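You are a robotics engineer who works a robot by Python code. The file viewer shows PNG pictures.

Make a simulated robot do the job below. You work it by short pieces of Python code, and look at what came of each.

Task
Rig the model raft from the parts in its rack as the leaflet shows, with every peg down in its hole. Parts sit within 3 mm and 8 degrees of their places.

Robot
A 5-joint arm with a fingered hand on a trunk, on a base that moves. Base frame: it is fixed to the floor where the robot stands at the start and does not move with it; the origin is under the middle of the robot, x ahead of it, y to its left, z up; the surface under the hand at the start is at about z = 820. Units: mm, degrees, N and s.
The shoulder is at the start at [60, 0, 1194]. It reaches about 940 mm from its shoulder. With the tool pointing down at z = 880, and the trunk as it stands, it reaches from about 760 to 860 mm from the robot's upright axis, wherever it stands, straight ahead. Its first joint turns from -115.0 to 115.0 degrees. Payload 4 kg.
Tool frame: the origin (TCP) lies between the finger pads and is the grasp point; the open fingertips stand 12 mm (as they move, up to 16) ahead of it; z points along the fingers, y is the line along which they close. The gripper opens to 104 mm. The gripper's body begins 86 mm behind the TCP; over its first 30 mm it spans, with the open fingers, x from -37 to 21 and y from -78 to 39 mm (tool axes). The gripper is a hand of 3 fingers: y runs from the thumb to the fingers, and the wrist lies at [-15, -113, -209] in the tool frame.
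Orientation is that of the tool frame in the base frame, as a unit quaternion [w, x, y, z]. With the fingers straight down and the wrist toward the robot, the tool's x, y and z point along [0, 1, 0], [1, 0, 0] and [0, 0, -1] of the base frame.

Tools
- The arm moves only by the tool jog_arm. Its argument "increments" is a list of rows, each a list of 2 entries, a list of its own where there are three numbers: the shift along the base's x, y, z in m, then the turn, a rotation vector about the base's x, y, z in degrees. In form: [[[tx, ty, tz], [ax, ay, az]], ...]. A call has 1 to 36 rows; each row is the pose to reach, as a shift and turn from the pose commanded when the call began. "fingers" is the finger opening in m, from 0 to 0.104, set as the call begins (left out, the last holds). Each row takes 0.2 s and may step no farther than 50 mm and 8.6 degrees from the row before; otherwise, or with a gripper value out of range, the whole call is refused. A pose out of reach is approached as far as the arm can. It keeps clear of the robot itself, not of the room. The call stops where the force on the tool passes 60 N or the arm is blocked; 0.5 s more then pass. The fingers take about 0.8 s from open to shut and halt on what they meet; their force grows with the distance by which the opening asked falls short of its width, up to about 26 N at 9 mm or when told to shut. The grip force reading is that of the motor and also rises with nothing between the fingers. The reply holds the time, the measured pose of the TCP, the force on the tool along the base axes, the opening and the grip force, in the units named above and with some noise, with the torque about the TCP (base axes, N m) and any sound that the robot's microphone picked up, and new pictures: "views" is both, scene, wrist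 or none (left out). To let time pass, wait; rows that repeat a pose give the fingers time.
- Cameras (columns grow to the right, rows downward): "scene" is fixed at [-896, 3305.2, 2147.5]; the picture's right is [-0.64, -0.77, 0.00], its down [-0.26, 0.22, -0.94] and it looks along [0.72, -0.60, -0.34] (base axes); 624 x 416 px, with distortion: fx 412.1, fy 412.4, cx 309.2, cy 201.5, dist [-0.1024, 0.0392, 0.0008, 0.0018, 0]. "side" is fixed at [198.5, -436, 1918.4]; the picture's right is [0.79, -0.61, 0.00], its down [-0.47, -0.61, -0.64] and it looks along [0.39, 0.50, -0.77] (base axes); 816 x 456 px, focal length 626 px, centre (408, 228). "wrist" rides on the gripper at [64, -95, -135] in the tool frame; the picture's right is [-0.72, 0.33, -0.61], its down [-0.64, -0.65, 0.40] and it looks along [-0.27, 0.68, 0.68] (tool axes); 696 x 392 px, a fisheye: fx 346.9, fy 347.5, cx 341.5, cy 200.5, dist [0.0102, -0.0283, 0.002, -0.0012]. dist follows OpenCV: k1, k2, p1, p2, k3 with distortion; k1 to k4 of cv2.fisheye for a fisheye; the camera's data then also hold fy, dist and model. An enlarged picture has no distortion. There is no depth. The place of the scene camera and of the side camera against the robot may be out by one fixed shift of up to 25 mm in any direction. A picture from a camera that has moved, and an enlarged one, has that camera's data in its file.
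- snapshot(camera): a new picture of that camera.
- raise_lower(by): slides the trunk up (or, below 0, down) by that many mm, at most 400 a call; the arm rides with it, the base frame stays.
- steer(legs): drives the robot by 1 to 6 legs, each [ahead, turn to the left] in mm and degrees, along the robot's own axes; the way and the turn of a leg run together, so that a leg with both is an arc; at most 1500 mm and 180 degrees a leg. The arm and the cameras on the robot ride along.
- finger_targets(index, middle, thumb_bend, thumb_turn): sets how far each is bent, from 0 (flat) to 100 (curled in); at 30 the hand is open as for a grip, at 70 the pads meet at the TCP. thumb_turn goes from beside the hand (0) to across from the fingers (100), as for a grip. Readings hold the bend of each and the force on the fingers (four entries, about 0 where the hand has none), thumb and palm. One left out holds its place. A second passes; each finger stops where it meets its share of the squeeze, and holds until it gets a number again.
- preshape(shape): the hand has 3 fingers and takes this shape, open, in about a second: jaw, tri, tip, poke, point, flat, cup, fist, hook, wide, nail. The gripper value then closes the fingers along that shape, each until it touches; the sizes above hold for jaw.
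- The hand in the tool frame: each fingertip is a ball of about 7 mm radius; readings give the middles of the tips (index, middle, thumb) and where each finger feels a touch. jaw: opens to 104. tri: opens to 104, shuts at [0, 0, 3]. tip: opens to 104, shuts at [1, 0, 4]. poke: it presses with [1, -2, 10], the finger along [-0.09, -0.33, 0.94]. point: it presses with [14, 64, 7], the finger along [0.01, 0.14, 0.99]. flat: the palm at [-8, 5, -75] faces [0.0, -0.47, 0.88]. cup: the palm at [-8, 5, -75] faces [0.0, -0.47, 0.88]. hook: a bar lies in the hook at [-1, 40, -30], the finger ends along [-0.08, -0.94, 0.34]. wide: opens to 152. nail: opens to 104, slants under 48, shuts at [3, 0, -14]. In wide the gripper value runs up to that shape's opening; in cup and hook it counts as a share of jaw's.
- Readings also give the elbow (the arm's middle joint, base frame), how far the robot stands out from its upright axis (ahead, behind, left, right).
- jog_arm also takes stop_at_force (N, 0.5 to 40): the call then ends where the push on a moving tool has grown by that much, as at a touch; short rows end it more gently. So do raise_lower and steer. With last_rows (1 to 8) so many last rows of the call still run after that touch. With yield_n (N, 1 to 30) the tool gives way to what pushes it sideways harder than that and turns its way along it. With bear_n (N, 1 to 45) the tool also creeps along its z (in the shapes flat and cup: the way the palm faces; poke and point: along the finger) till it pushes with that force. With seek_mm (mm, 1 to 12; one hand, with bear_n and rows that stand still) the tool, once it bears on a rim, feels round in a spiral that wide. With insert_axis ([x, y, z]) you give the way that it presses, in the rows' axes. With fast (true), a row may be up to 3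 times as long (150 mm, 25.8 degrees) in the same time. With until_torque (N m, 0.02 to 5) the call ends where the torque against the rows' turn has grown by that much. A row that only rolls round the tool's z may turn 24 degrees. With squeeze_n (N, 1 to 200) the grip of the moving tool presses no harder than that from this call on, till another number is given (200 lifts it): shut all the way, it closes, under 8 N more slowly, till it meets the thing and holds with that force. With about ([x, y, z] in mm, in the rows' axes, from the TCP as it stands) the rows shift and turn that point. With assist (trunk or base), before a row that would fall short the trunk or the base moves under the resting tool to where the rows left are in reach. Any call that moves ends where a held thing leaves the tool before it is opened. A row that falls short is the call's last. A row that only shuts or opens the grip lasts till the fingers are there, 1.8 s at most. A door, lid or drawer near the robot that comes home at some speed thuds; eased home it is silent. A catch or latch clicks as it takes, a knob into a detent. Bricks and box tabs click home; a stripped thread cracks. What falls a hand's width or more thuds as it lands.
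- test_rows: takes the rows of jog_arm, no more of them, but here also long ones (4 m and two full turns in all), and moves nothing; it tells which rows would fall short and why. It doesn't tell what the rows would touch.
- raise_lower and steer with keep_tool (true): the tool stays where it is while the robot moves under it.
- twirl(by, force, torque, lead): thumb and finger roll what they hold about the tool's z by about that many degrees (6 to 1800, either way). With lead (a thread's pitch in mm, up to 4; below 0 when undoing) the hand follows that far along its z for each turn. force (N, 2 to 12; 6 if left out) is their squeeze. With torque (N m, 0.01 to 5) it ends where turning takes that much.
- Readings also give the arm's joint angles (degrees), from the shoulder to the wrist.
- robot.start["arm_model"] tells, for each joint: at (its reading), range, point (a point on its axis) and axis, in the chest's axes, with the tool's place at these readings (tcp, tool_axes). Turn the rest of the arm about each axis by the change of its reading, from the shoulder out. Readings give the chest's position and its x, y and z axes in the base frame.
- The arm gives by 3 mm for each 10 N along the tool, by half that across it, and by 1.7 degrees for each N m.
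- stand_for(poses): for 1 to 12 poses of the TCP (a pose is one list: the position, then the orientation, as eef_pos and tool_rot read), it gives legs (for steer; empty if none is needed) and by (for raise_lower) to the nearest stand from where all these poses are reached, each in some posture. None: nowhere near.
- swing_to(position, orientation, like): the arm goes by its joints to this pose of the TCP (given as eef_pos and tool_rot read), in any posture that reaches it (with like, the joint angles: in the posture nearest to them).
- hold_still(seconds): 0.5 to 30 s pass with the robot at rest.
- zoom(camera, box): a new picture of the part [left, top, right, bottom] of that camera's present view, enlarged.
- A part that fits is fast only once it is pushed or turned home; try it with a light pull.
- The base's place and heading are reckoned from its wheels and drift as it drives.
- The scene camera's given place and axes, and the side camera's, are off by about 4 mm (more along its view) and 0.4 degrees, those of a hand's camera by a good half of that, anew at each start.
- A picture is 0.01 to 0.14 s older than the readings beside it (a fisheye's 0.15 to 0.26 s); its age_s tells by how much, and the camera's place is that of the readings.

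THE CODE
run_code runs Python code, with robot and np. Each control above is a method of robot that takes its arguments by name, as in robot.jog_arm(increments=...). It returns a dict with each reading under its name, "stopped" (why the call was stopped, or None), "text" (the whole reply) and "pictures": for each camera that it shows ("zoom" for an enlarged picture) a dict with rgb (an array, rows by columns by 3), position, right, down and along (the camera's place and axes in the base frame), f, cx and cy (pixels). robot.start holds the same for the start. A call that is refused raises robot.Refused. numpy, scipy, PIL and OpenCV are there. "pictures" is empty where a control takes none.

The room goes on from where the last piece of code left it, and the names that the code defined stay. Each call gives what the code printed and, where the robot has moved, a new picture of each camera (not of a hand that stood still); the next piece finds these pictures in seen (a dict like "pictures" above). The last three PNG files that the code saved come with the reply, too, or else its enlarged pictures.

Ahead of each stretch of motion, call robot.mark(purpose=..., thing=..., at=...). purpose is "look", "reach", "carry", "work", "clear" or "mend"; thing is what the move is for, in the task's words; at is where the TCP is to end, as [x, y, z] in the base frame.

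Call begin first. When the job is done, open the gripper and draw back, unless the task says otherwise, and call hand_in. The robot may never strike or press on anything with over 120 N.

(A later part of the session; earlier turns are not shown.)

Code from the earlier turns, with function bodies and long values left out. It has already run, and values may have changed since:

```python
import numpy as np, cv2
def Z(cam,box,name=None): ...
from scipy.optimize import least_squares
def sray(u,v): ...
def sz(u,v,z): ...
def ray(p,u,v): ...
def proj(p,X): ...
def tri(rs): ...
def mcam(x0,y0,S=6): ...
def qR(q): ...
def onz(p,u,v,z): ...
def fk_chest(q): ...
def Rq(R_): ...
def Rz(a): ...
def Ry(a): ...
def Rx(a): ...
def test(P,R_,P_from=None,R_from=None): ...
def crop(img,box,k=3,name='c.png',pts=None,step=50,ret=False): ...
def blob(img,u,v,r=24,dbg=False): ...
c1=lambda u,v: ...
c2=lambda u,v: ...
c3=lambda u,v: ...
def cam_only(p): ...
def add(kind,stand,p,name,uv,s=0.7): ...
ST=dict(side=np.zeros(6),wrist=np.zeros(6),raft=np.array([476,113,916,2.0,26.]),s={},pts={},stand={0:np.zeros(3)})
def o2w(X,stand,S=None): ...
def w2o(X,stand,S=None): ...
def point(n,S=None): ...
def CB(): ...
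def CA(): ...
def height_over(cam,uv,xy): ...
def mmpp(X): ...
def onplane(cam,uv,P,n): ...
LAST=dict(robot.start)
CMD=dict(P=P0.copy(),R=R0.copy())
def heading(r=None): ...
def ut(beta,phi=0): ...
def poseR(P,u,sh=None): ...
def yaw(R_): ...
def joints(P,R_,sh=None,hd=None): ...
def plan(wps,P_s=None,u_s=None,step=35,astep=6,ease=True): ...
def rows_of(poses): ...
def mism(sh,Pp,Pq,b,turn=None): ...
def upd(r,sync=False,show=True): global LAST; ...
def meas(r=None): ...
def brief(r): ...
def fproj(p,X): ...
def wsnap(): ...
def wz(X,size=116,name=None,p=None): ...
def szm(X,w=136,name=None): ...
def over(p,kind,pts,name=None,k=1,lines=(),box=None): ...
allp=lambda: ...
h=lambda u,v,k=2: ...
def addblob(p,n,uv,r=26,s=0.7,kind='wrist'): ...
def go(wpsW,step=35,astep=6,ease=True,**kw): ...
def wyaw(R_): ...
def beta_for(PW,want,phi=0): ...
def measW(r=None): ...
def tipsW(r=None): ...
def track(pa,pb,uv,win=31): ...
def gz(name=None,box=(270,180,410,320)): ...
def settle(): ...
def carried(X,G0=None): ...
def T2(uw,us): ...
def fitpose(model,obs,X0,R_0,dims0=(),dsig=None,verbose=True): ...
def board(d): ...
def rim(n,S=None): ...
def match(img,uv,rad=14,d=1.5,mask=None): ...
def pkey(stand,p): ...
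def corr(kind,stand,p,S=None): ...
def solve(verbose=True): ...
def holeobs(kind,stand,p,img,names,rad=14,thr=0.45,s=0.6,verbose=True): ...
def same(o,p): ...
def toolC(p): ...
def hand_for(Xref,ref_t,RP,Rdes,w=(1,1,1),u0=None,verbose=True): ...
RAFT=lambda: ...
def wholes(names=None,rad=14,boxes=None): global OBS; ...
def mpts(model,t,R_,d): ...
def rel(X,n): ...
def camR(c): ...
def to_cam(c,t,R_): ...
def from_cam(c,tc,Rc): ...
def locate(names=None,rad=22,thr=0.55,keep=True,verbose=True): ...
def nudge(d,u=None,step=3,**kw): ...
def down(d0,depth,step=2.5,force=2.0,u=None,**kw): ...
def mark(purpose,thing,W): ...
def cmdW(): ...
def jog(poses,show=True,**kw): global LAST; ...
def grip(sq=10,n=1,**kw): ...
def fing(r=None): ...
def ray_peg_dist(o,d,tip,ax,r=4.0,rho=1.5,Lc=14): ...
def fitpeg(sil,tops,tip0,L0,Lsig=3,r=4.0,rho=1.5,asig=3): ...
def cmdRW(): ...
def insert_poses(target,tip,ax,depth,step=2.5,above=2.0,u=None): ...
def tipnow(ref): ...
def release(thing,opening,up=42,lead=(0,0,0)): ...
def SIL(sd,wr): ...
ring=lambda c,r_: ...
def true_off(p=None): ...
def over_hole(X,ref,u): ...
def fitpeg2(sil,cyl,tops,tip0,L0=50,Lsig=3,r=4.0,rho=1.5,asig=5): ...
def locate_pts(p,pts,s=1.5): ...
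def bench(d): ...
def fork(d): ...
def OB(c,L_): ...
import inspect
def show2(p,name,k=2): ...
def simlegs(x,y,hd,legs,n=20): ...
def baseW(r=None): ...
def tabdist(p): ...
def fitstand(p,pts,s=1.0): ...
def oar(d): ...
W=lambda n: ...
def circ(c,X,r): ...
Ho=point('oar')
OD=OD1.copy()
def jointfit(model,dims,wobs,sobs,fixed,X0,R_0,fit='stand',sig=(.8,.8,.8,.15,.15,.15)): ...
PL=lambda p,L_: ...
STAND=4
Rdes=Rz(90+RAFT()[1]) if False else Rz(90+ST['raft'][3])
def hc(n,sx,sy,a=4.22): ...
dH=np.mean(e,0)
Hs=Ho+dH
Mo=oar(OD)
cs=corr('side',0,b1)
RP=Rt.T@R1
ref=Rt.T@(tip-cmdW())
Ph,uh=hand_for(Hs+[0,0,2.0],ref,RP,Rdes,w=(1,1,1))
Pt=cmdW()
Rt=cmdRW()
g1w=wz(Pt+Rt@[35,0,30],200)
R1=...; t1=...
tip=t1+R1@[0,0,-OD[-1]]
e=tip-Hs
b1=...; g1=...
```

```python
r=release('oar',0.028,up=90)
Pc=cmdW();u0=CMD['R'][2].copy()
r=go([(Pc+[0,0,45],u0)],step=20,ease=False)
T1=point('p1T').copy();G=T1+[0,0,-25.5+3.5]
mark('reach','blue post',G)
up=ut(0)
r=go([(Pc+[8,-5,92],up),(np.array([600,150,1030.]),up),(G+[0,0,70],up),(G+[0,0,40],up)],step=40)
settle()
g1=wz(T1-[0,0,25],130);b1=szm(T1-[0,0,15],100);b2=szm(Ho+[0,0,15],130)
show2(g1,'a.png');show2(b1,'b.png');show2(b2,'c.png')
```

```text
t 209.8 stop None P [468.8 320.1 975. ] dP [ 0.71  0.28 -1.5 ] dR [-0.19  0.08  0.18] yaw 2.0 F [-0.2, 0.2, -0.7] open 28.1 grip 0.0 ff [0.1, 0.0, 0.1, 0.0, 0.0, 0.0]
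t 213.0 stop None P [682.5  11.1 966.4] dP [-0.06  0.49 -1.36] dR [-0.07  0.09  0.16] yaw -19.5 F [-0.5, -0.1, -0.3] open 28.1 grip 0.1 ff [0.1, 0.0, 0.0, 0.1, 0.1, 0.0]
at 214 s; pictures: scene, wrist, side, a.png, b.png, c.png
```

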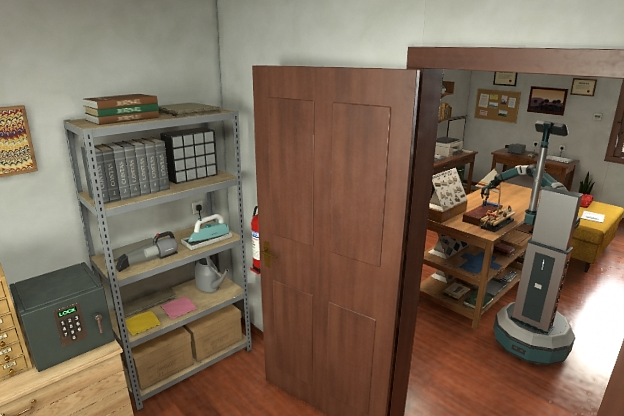

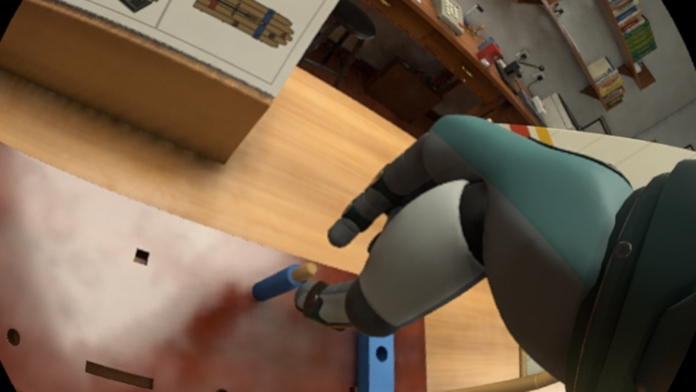

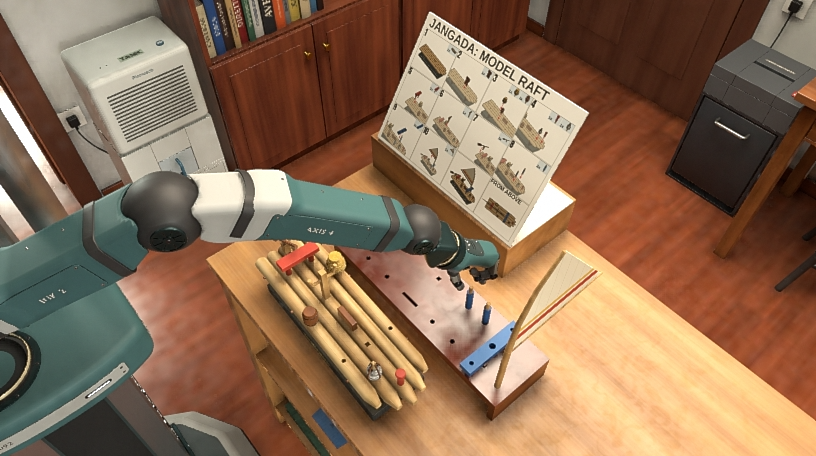

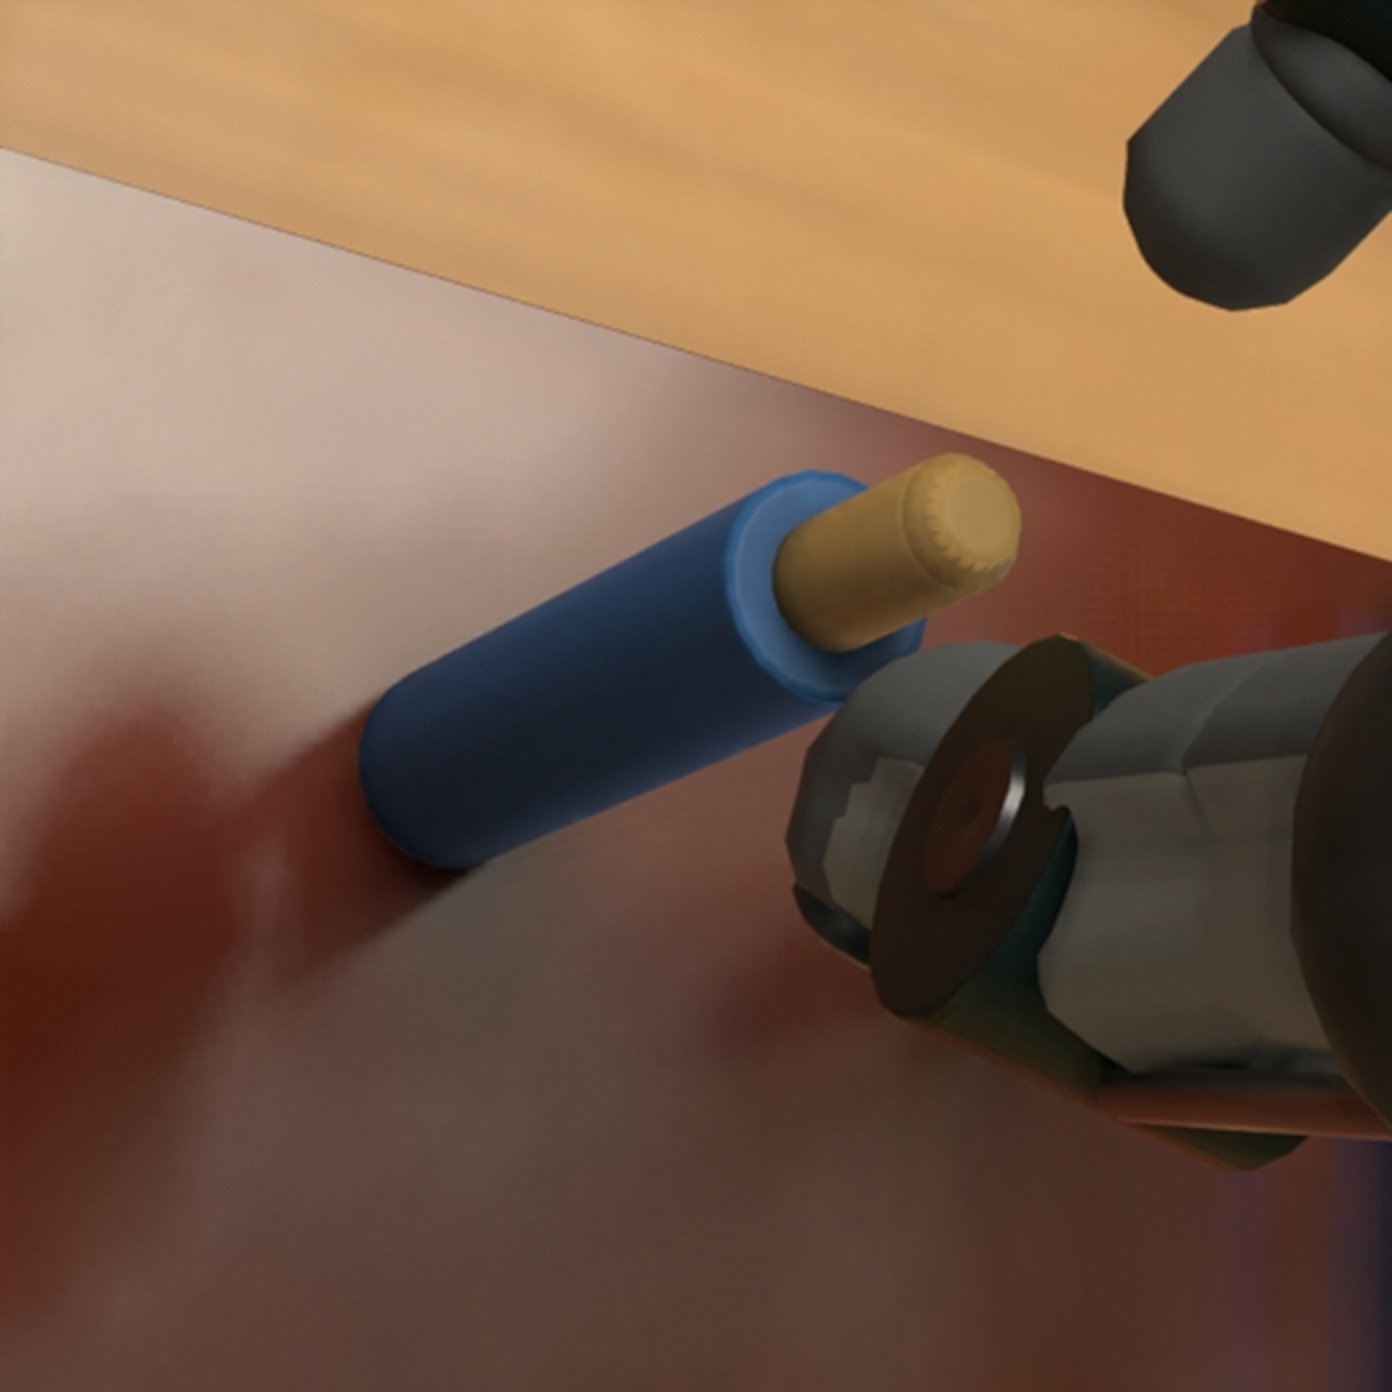

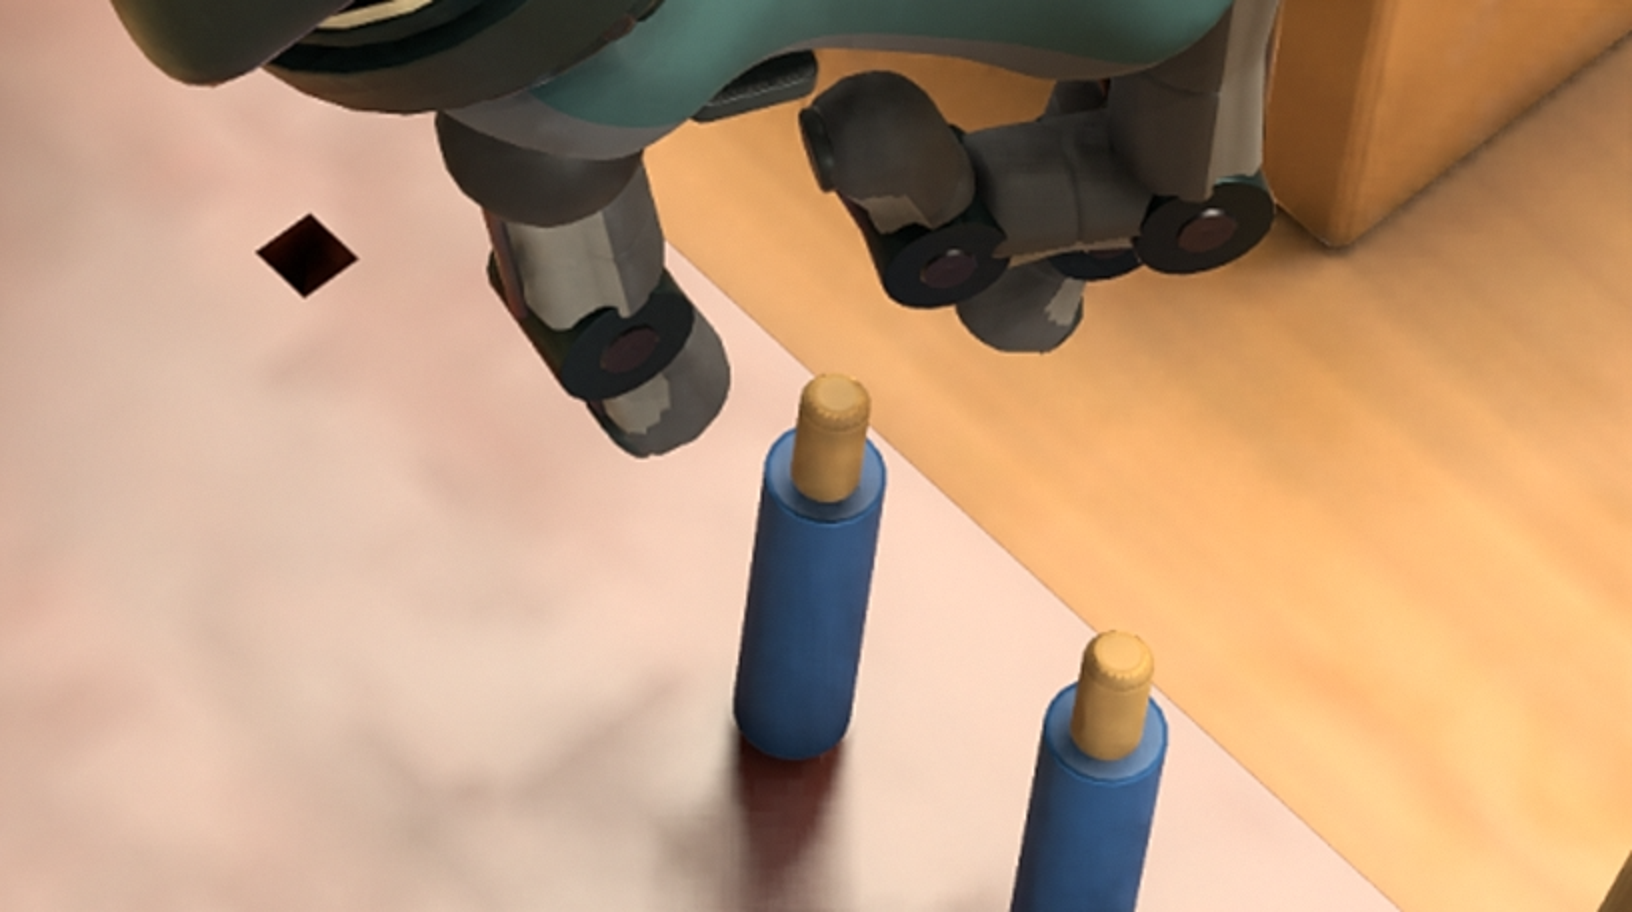

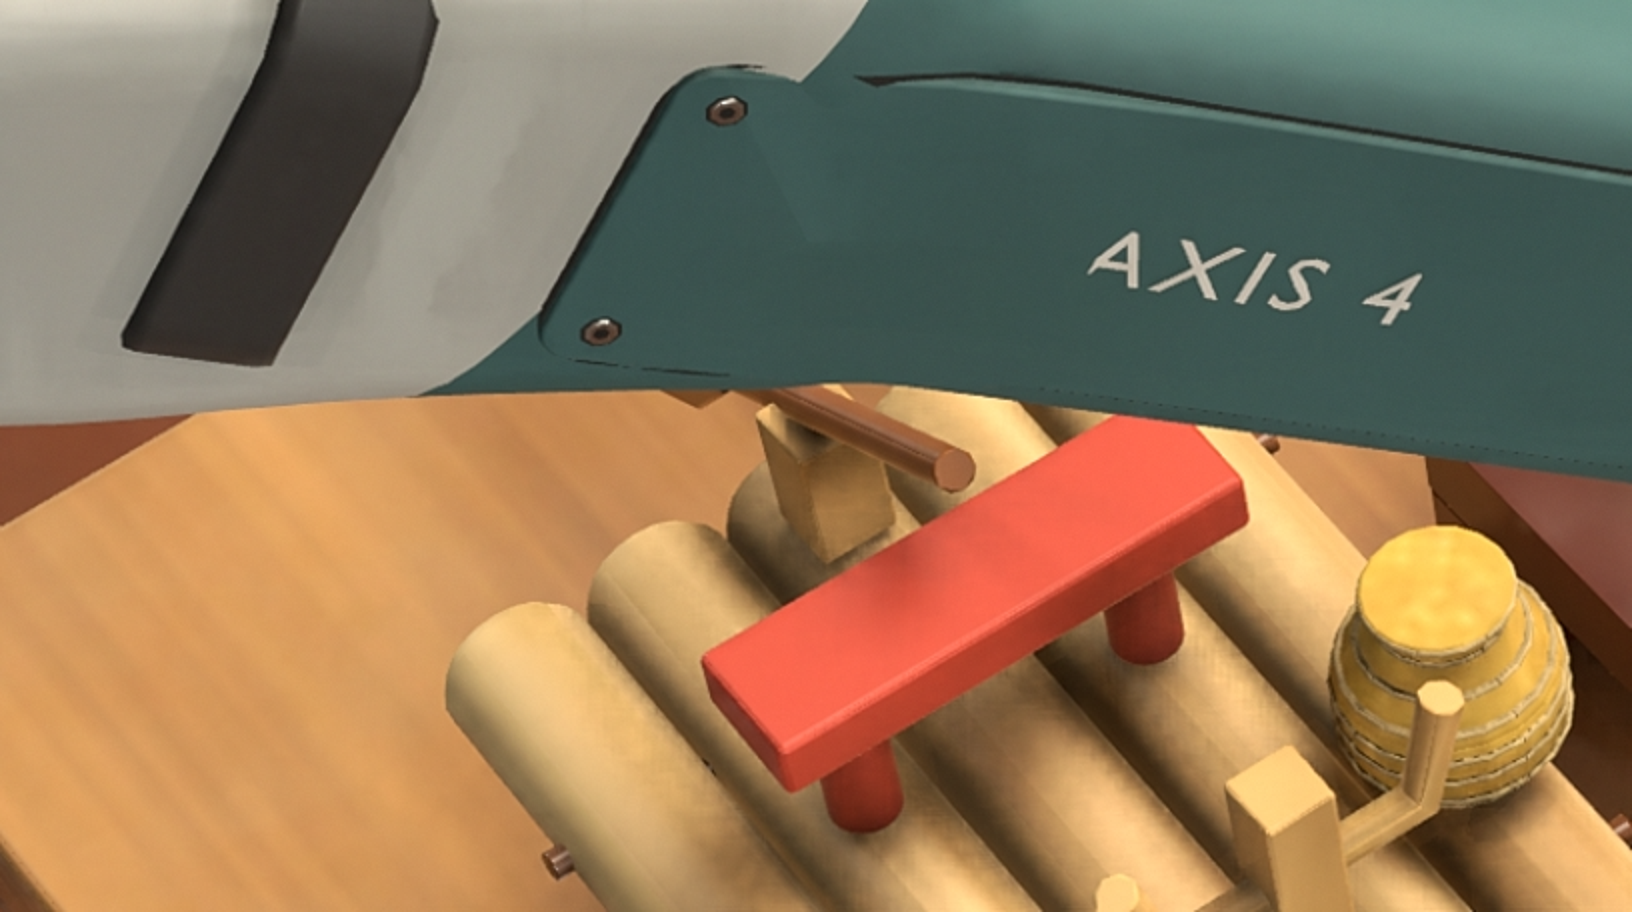

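```python
cs=corr('side',0,b1)
ST['pts']['roar']=onz(cs,*h(307,255),884.3);print(ST['pts']['roar'])
zz=Z('wrist',[60,230,222,392]);show2(zz,'a.png')
cw=corr('wrist',STAND,g1)
print(tri([ray(cw,*h(977,511)),ray(cs,*h(838,393))]),T1, onz(cs,*h(838,393),T1[2]),onz(cs,*h(1120,652),T1[2]),point('p2T'))
print({n:np.round(proj(corr('wrist',STAND,zz),point(n))*2) for n in ['roar','rsAX','rsAN','rsFN','rsFX']})
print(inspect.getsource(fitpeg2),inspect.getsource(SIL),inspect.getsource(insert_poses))
```

```text
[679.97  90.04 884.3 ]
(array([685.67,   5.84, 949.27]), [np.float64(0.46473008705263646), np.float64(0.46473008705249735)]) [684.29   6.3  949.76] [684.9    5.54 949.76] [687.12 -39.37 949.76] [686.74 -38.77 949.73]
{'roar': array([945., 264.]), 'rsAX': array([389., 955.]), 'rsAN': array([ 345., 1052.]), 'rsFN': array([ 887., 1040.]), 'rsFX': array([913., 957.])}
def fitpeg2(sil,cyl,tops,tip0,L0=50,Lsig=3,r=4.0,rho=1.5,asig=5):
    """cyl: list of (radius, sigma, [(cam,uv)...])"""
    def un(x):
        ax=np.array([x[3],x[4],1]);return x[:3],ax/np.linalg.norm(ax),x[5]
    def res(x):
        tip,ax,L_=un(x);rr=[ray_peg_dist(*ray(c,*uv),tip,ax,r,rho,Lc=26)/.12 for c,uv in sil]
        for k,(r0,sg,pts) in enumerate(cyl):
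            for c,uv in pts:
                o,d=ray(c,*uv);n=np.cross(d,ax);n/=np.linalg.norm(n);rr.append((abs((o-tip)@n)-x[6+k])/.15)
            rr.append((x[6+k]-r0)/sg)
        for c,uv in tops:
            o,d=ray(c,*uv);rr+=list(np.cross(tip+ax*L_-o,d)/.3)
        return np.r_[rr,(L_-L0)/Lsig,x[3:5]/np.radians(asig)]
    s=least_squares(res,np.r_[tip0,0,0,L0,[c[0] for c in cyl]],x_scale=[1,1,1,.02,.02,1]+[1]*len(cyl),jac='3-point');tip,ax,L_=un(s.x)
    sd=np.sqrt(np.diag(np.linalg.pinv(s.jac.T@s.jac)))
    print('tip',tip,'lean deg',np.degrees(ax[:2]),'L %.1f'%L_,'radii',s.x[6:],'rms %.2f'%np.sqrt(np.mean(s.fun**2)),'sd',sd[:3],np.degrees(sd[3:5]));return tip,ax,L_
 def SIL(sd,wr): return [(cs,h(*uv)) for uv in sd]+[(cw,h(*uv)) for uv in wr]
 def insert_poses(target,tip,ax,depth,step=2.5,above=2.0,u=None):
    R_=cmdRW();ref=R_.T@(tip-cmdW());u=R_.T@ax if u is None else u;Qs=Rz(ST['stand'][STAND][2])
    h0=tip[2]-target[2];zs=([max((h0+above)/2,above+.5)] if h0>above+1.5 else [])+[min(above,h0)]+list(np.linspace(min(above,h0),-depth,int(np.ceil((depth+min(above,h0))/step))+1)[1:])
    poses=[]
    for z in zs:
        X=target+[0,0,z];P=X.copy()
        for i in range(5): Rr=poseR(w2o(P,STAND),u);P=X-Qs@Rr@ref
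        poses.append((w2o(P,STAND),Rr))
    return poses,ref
at 214 s; pictures: a.png
```

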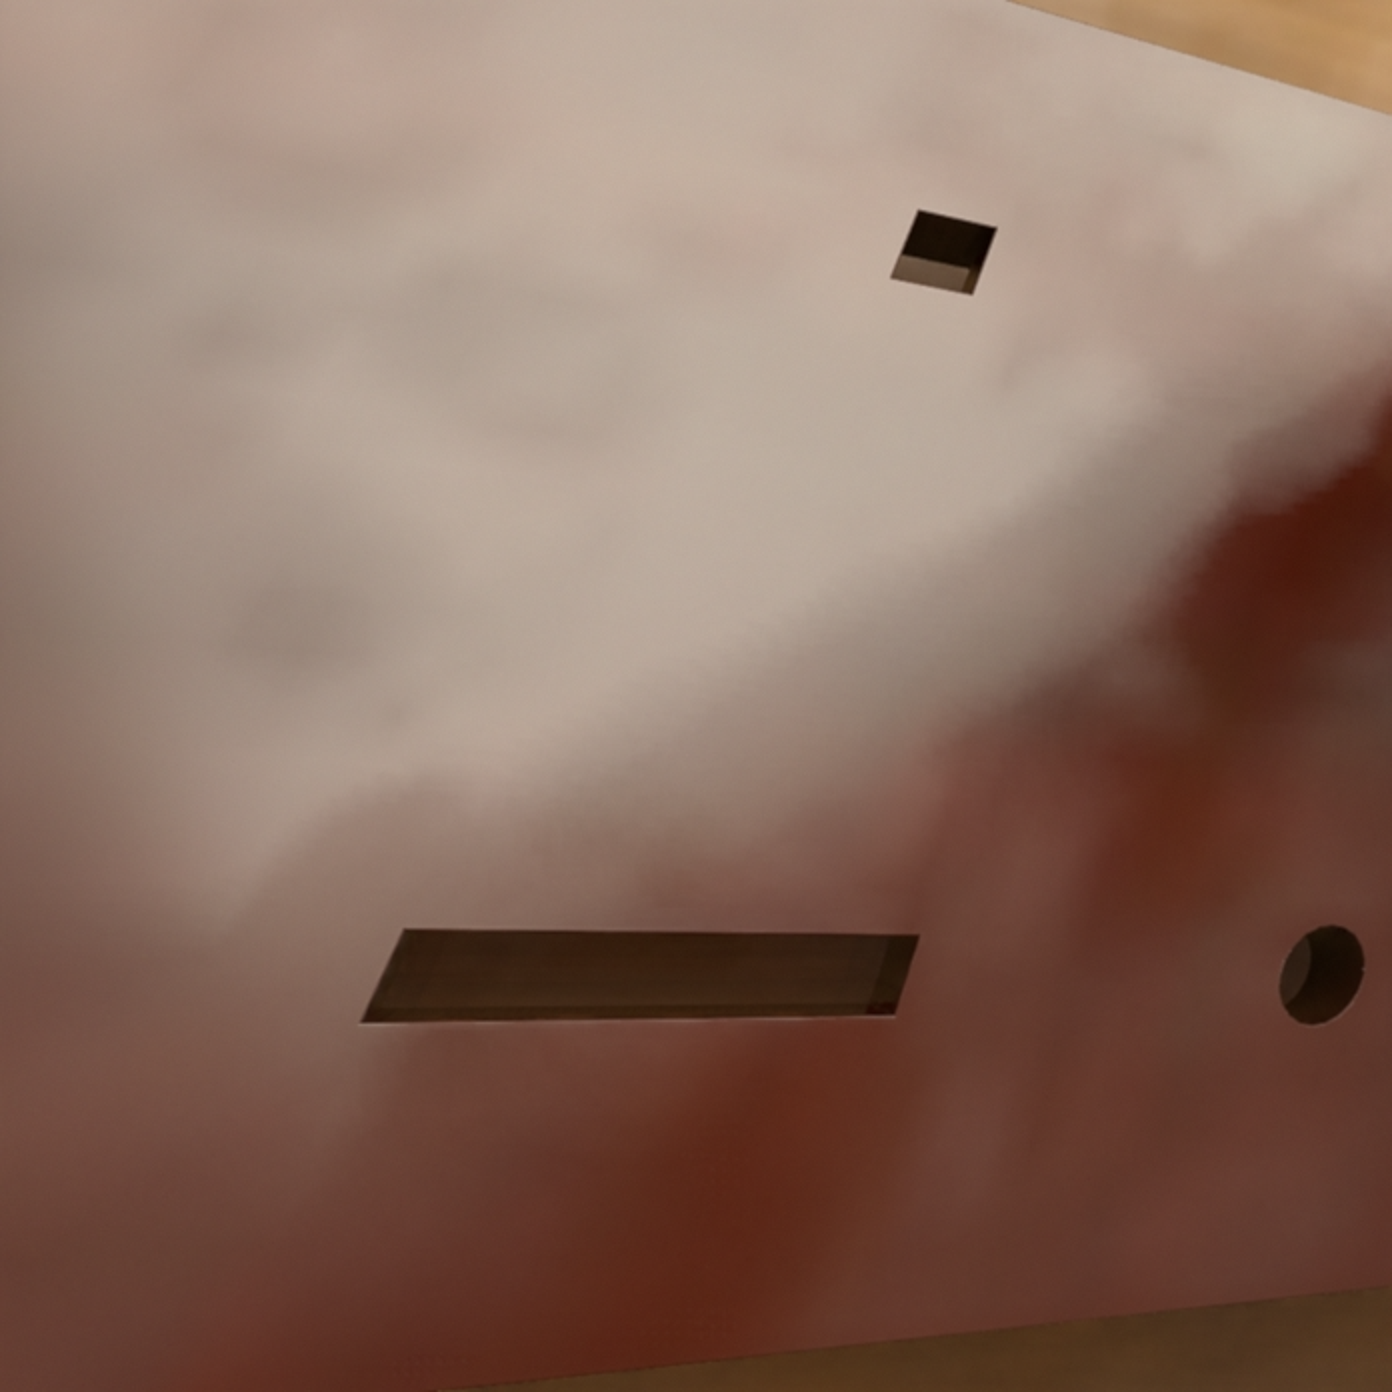

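```python
T1s=onz(cs,*h(838,393),T1[2]);T2s=onz(cs,*h(1120,652),T1[2])
cw=locate_pts(zz,[('roar',h(944,252)),('rsAX',h(404,929)),('rsAN',h(360,1022)),('rsFN',h(896,1015)),('rsFX',h(920,935))],s=1.5)
cw=corr('wrist',STAND,g1);off=true_off(g1)[0];print(off)
Tt=tri([ray(cw,*h(977,511)),ray(cs,*h(838,393))]);print(Tt)
def fitaxis(cyl,top,r=6.75):
    def res(x):
        ax=np.array([x[3],x[4],1]);ax/=np.linalg.norm(ax);rr=[]
        for c,uv in cyl:
            o,d=ray(c,*uv);n=np.cross(d,ax);n/=np.linalg.norm(n);rr.append((abs((o-x[:3])@n)-x[5])/.15)
        for c,uv in top:
            o,d=ray(c,*uv);rr+=list(np.cross(x[:3]-o,d)/.25)
        return np.r_[rr,(x[5]-r)/.5]
    T=tri([ray(c,*uv) for c,uv in top])[0]
    s=least_squares(res,np.r_[T,0,0,r],x_scale=[1,1,1,.02,.02,1]);x=s.x;ax=np.array([x[3],x[4],1]);print('top',x[:3],'lean',np.degrees(x[3:5]),'r',x[5],'rms %.2f'%np.sqrt(np.mean(s.fun**2)));return x[:3],ax/np.linalg.norm(ax)
Tp,axp=fitaxis(SIL([(763,480),(734,710),(885,485),(852,720)],[(740,497),(400,680),(820,712),(500,856)]),SIL([(838,393)],[(977,511)]))
print(LAST['fingertips'])
```

```text
corr [-1.41 -0.08  0.84 -0.01  0.16 -0.11] rms 0.82
[-0.5  -1.37 -0.32]
(array([684.48,   5.4 , 949.97]), [np.float64(0.2832201023718913), np.float64(0.2832201023716981)])
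top [684.45   5.42 950.  ] lean [0.17 0.63] r 6.920544359157131 rms 0.52
[[-0.1, 20.8, 3.9], [-8.7, -3.2, -47.0], [0.2, -20.9, 3.2]]
at 214 s; pictures: none, as the robot has not moved
```

```python
OFF=off.copy();Rt=cmdRW()
Gc=Tp-axp*25.5-Rt@[0.6,-0.4,3.4]-OFF
r=go([(Gc+[0,0,20],up),(Gc,up)],step=8,ease=False,stop_at_force=2.0)
if not r['stopped']:
    r=grip(9);settle();print(LAST['fingertips'],LAST['touch'])
g1=wz(T1-[0,0,30],130);b1=szm(T1-[0,0,25],100)
show2(g1,'a.png');show2(b1,'b.png')
```

```text
t 215.6 stop None P [683.    8.1 927. ] dP [-0.31 -2.01 -1.22] dR [-0.07  0.09  0.17] yaw -19.5 F [0.2, -0.1, -0.9] open 28.1 grip 0.1 ff [0.1, 0.0, 0.1, 0.0, 0.1, 0.0]
t 217.1 stop None P [683.2   8.1 927.2] dP [-0.11 -2.01 -1.02] dR [-0.07  0.09  0.17] yaw -19.5 F [-0.3, 0.1, -0.2] open 6.9 grip 9.0 ff [9.2, 0.1, 0.0, 0.0, 9.0, 0.0]
[[1.7, 9.7, 4.4], [-8.0, -2.4, -56.3], [0.2, -14.1, 3.2]] [[0.9, 5.5, 5.6], None, [0.9, -9.7, 3.2]]
at 218 s; pictures: scene, wrist, side, a.png, b.png
```

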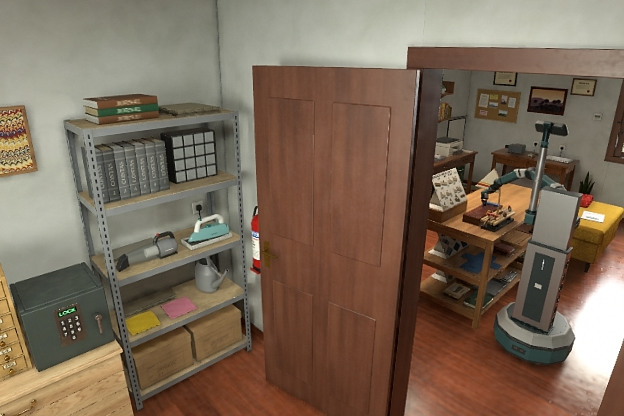

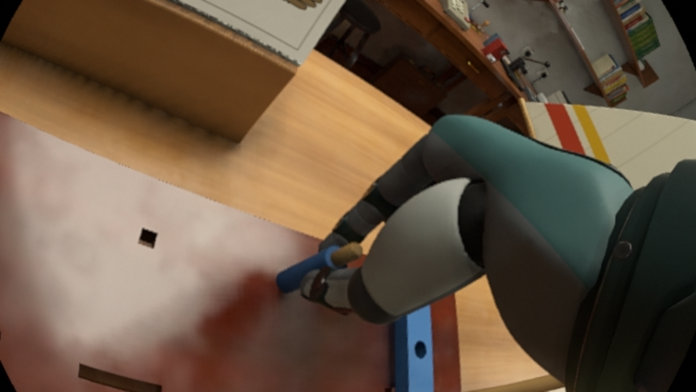

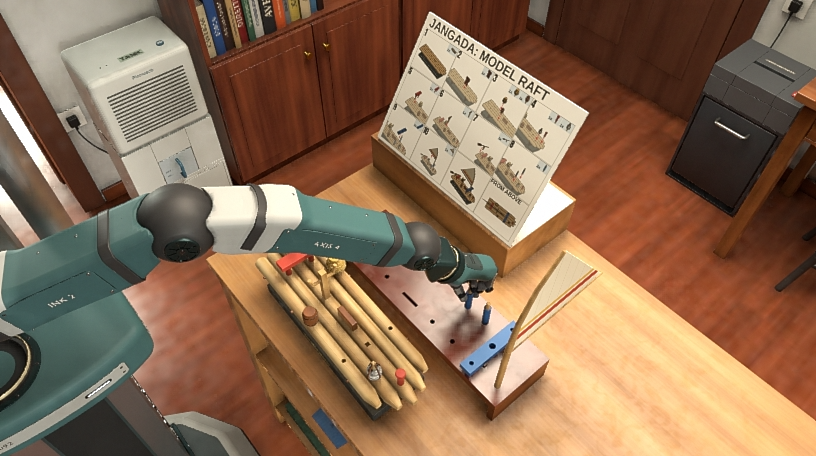

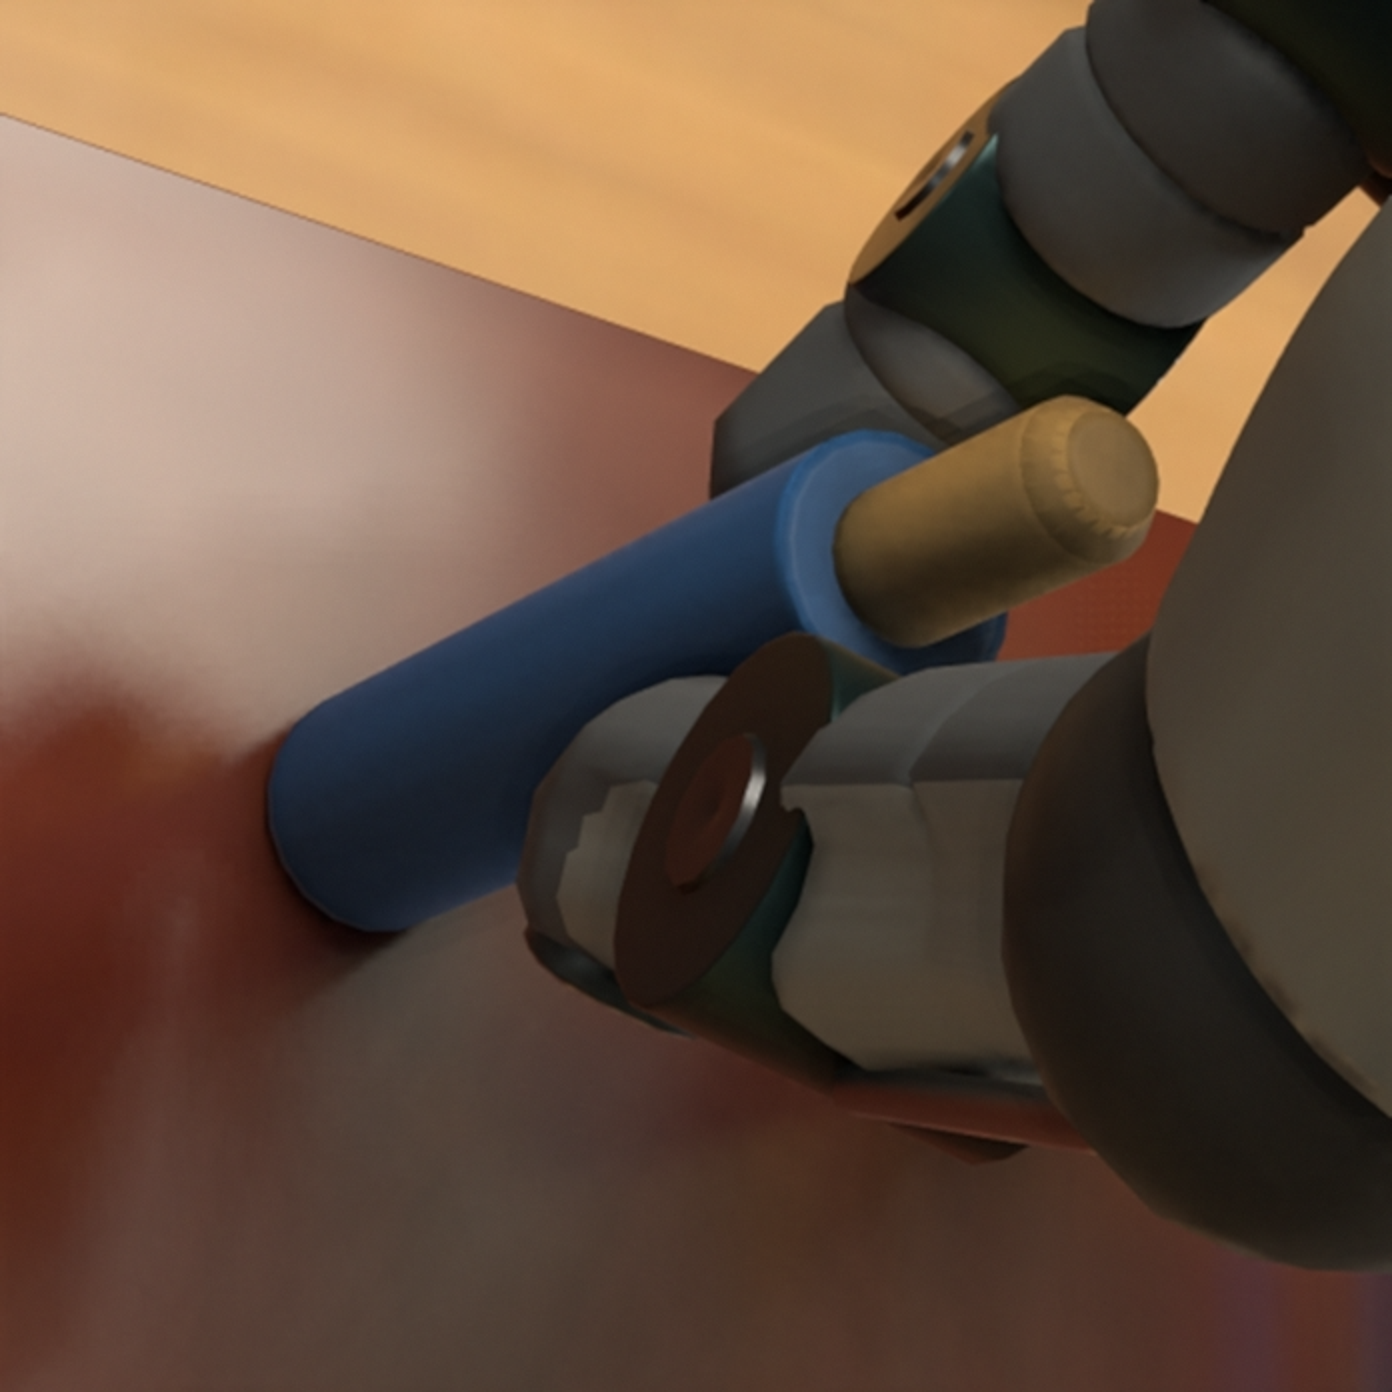

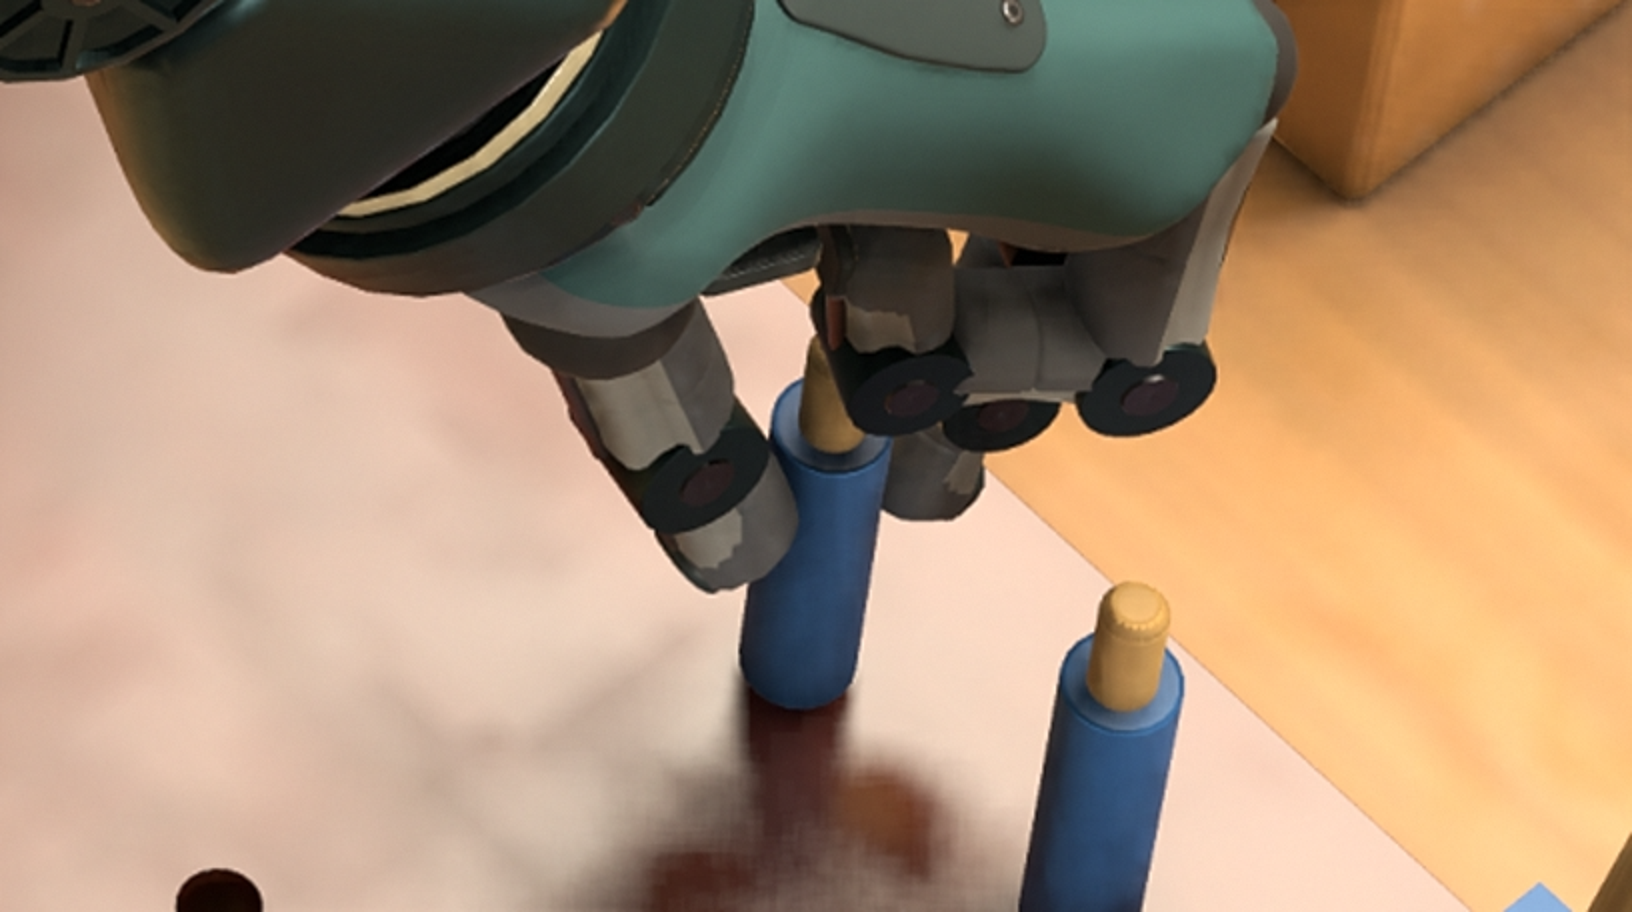

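```python
HF=point('postF')
mark('carry','blue post',HF+[0,0,43])
Pc=cmdW()
r=go([(Pc+[0,0,24],up)],step=6,ease=False,stop_at_force=4)
if not r['stopped']:
    ref=np.array([0.8,-2.0,61.6]);Ph,uh=hand_for(HF+[0,0,9],ref,np.diag([1,-1,-1.]),Rz(70),w=(1,1,0))
    Ph=Ph-OFF
    r=go([(Pc+[0,0,52],up),((Pc+Ph)/2*[1,1,0]+[0,0,1003],up),(Ph+[0,0,18],up),(Ph,up)],step=30)
    settle();print(LAST['fingertips'],LAST['touch'])
g1=wz(HF+[0,0,35],150);b1=szm(HF+[0,0,30],90)
show2(g1,'a.png');show2(b1,'b.png')
```

```text
t 218.9 stop None P [683.7  11.  950.7] dP [ 0.39  0.89 -1.52] dR [-0.09 -0.07  0.17] yaw -19.5 F [0.0, -0.8, -0.8] open 5.7 grip 9.0 ff [9.1, 0.1, 0.0, 0.0, 8.9, 0.0]
hand [530.88  44.61 978.83] u [ 0.  0. -1.] left [ 0.    0.   -1.45]
t 221.2 stop None P [526.9  49.6 977.3] dP [-2.61 -0.17 -1.85] dR [ 0.22  0.29 -0.08] yaw -21.2 F [0.9, -0.5, 0.5] open 5.7 grip 9.1 ff [9.1, 0.0, 0.1, 0.0, 9.0, 0.1]
[[1.3, 8.9, 4.4], [-8.2, -1.6, -59.2], [0.2, -14.1, 3.2]] [[1.8, 5.8, 4.2], None, [1.0, -8.3, 3.6]]
at 222 s; pictures: scene, wrist, side, a.png, b.png
```

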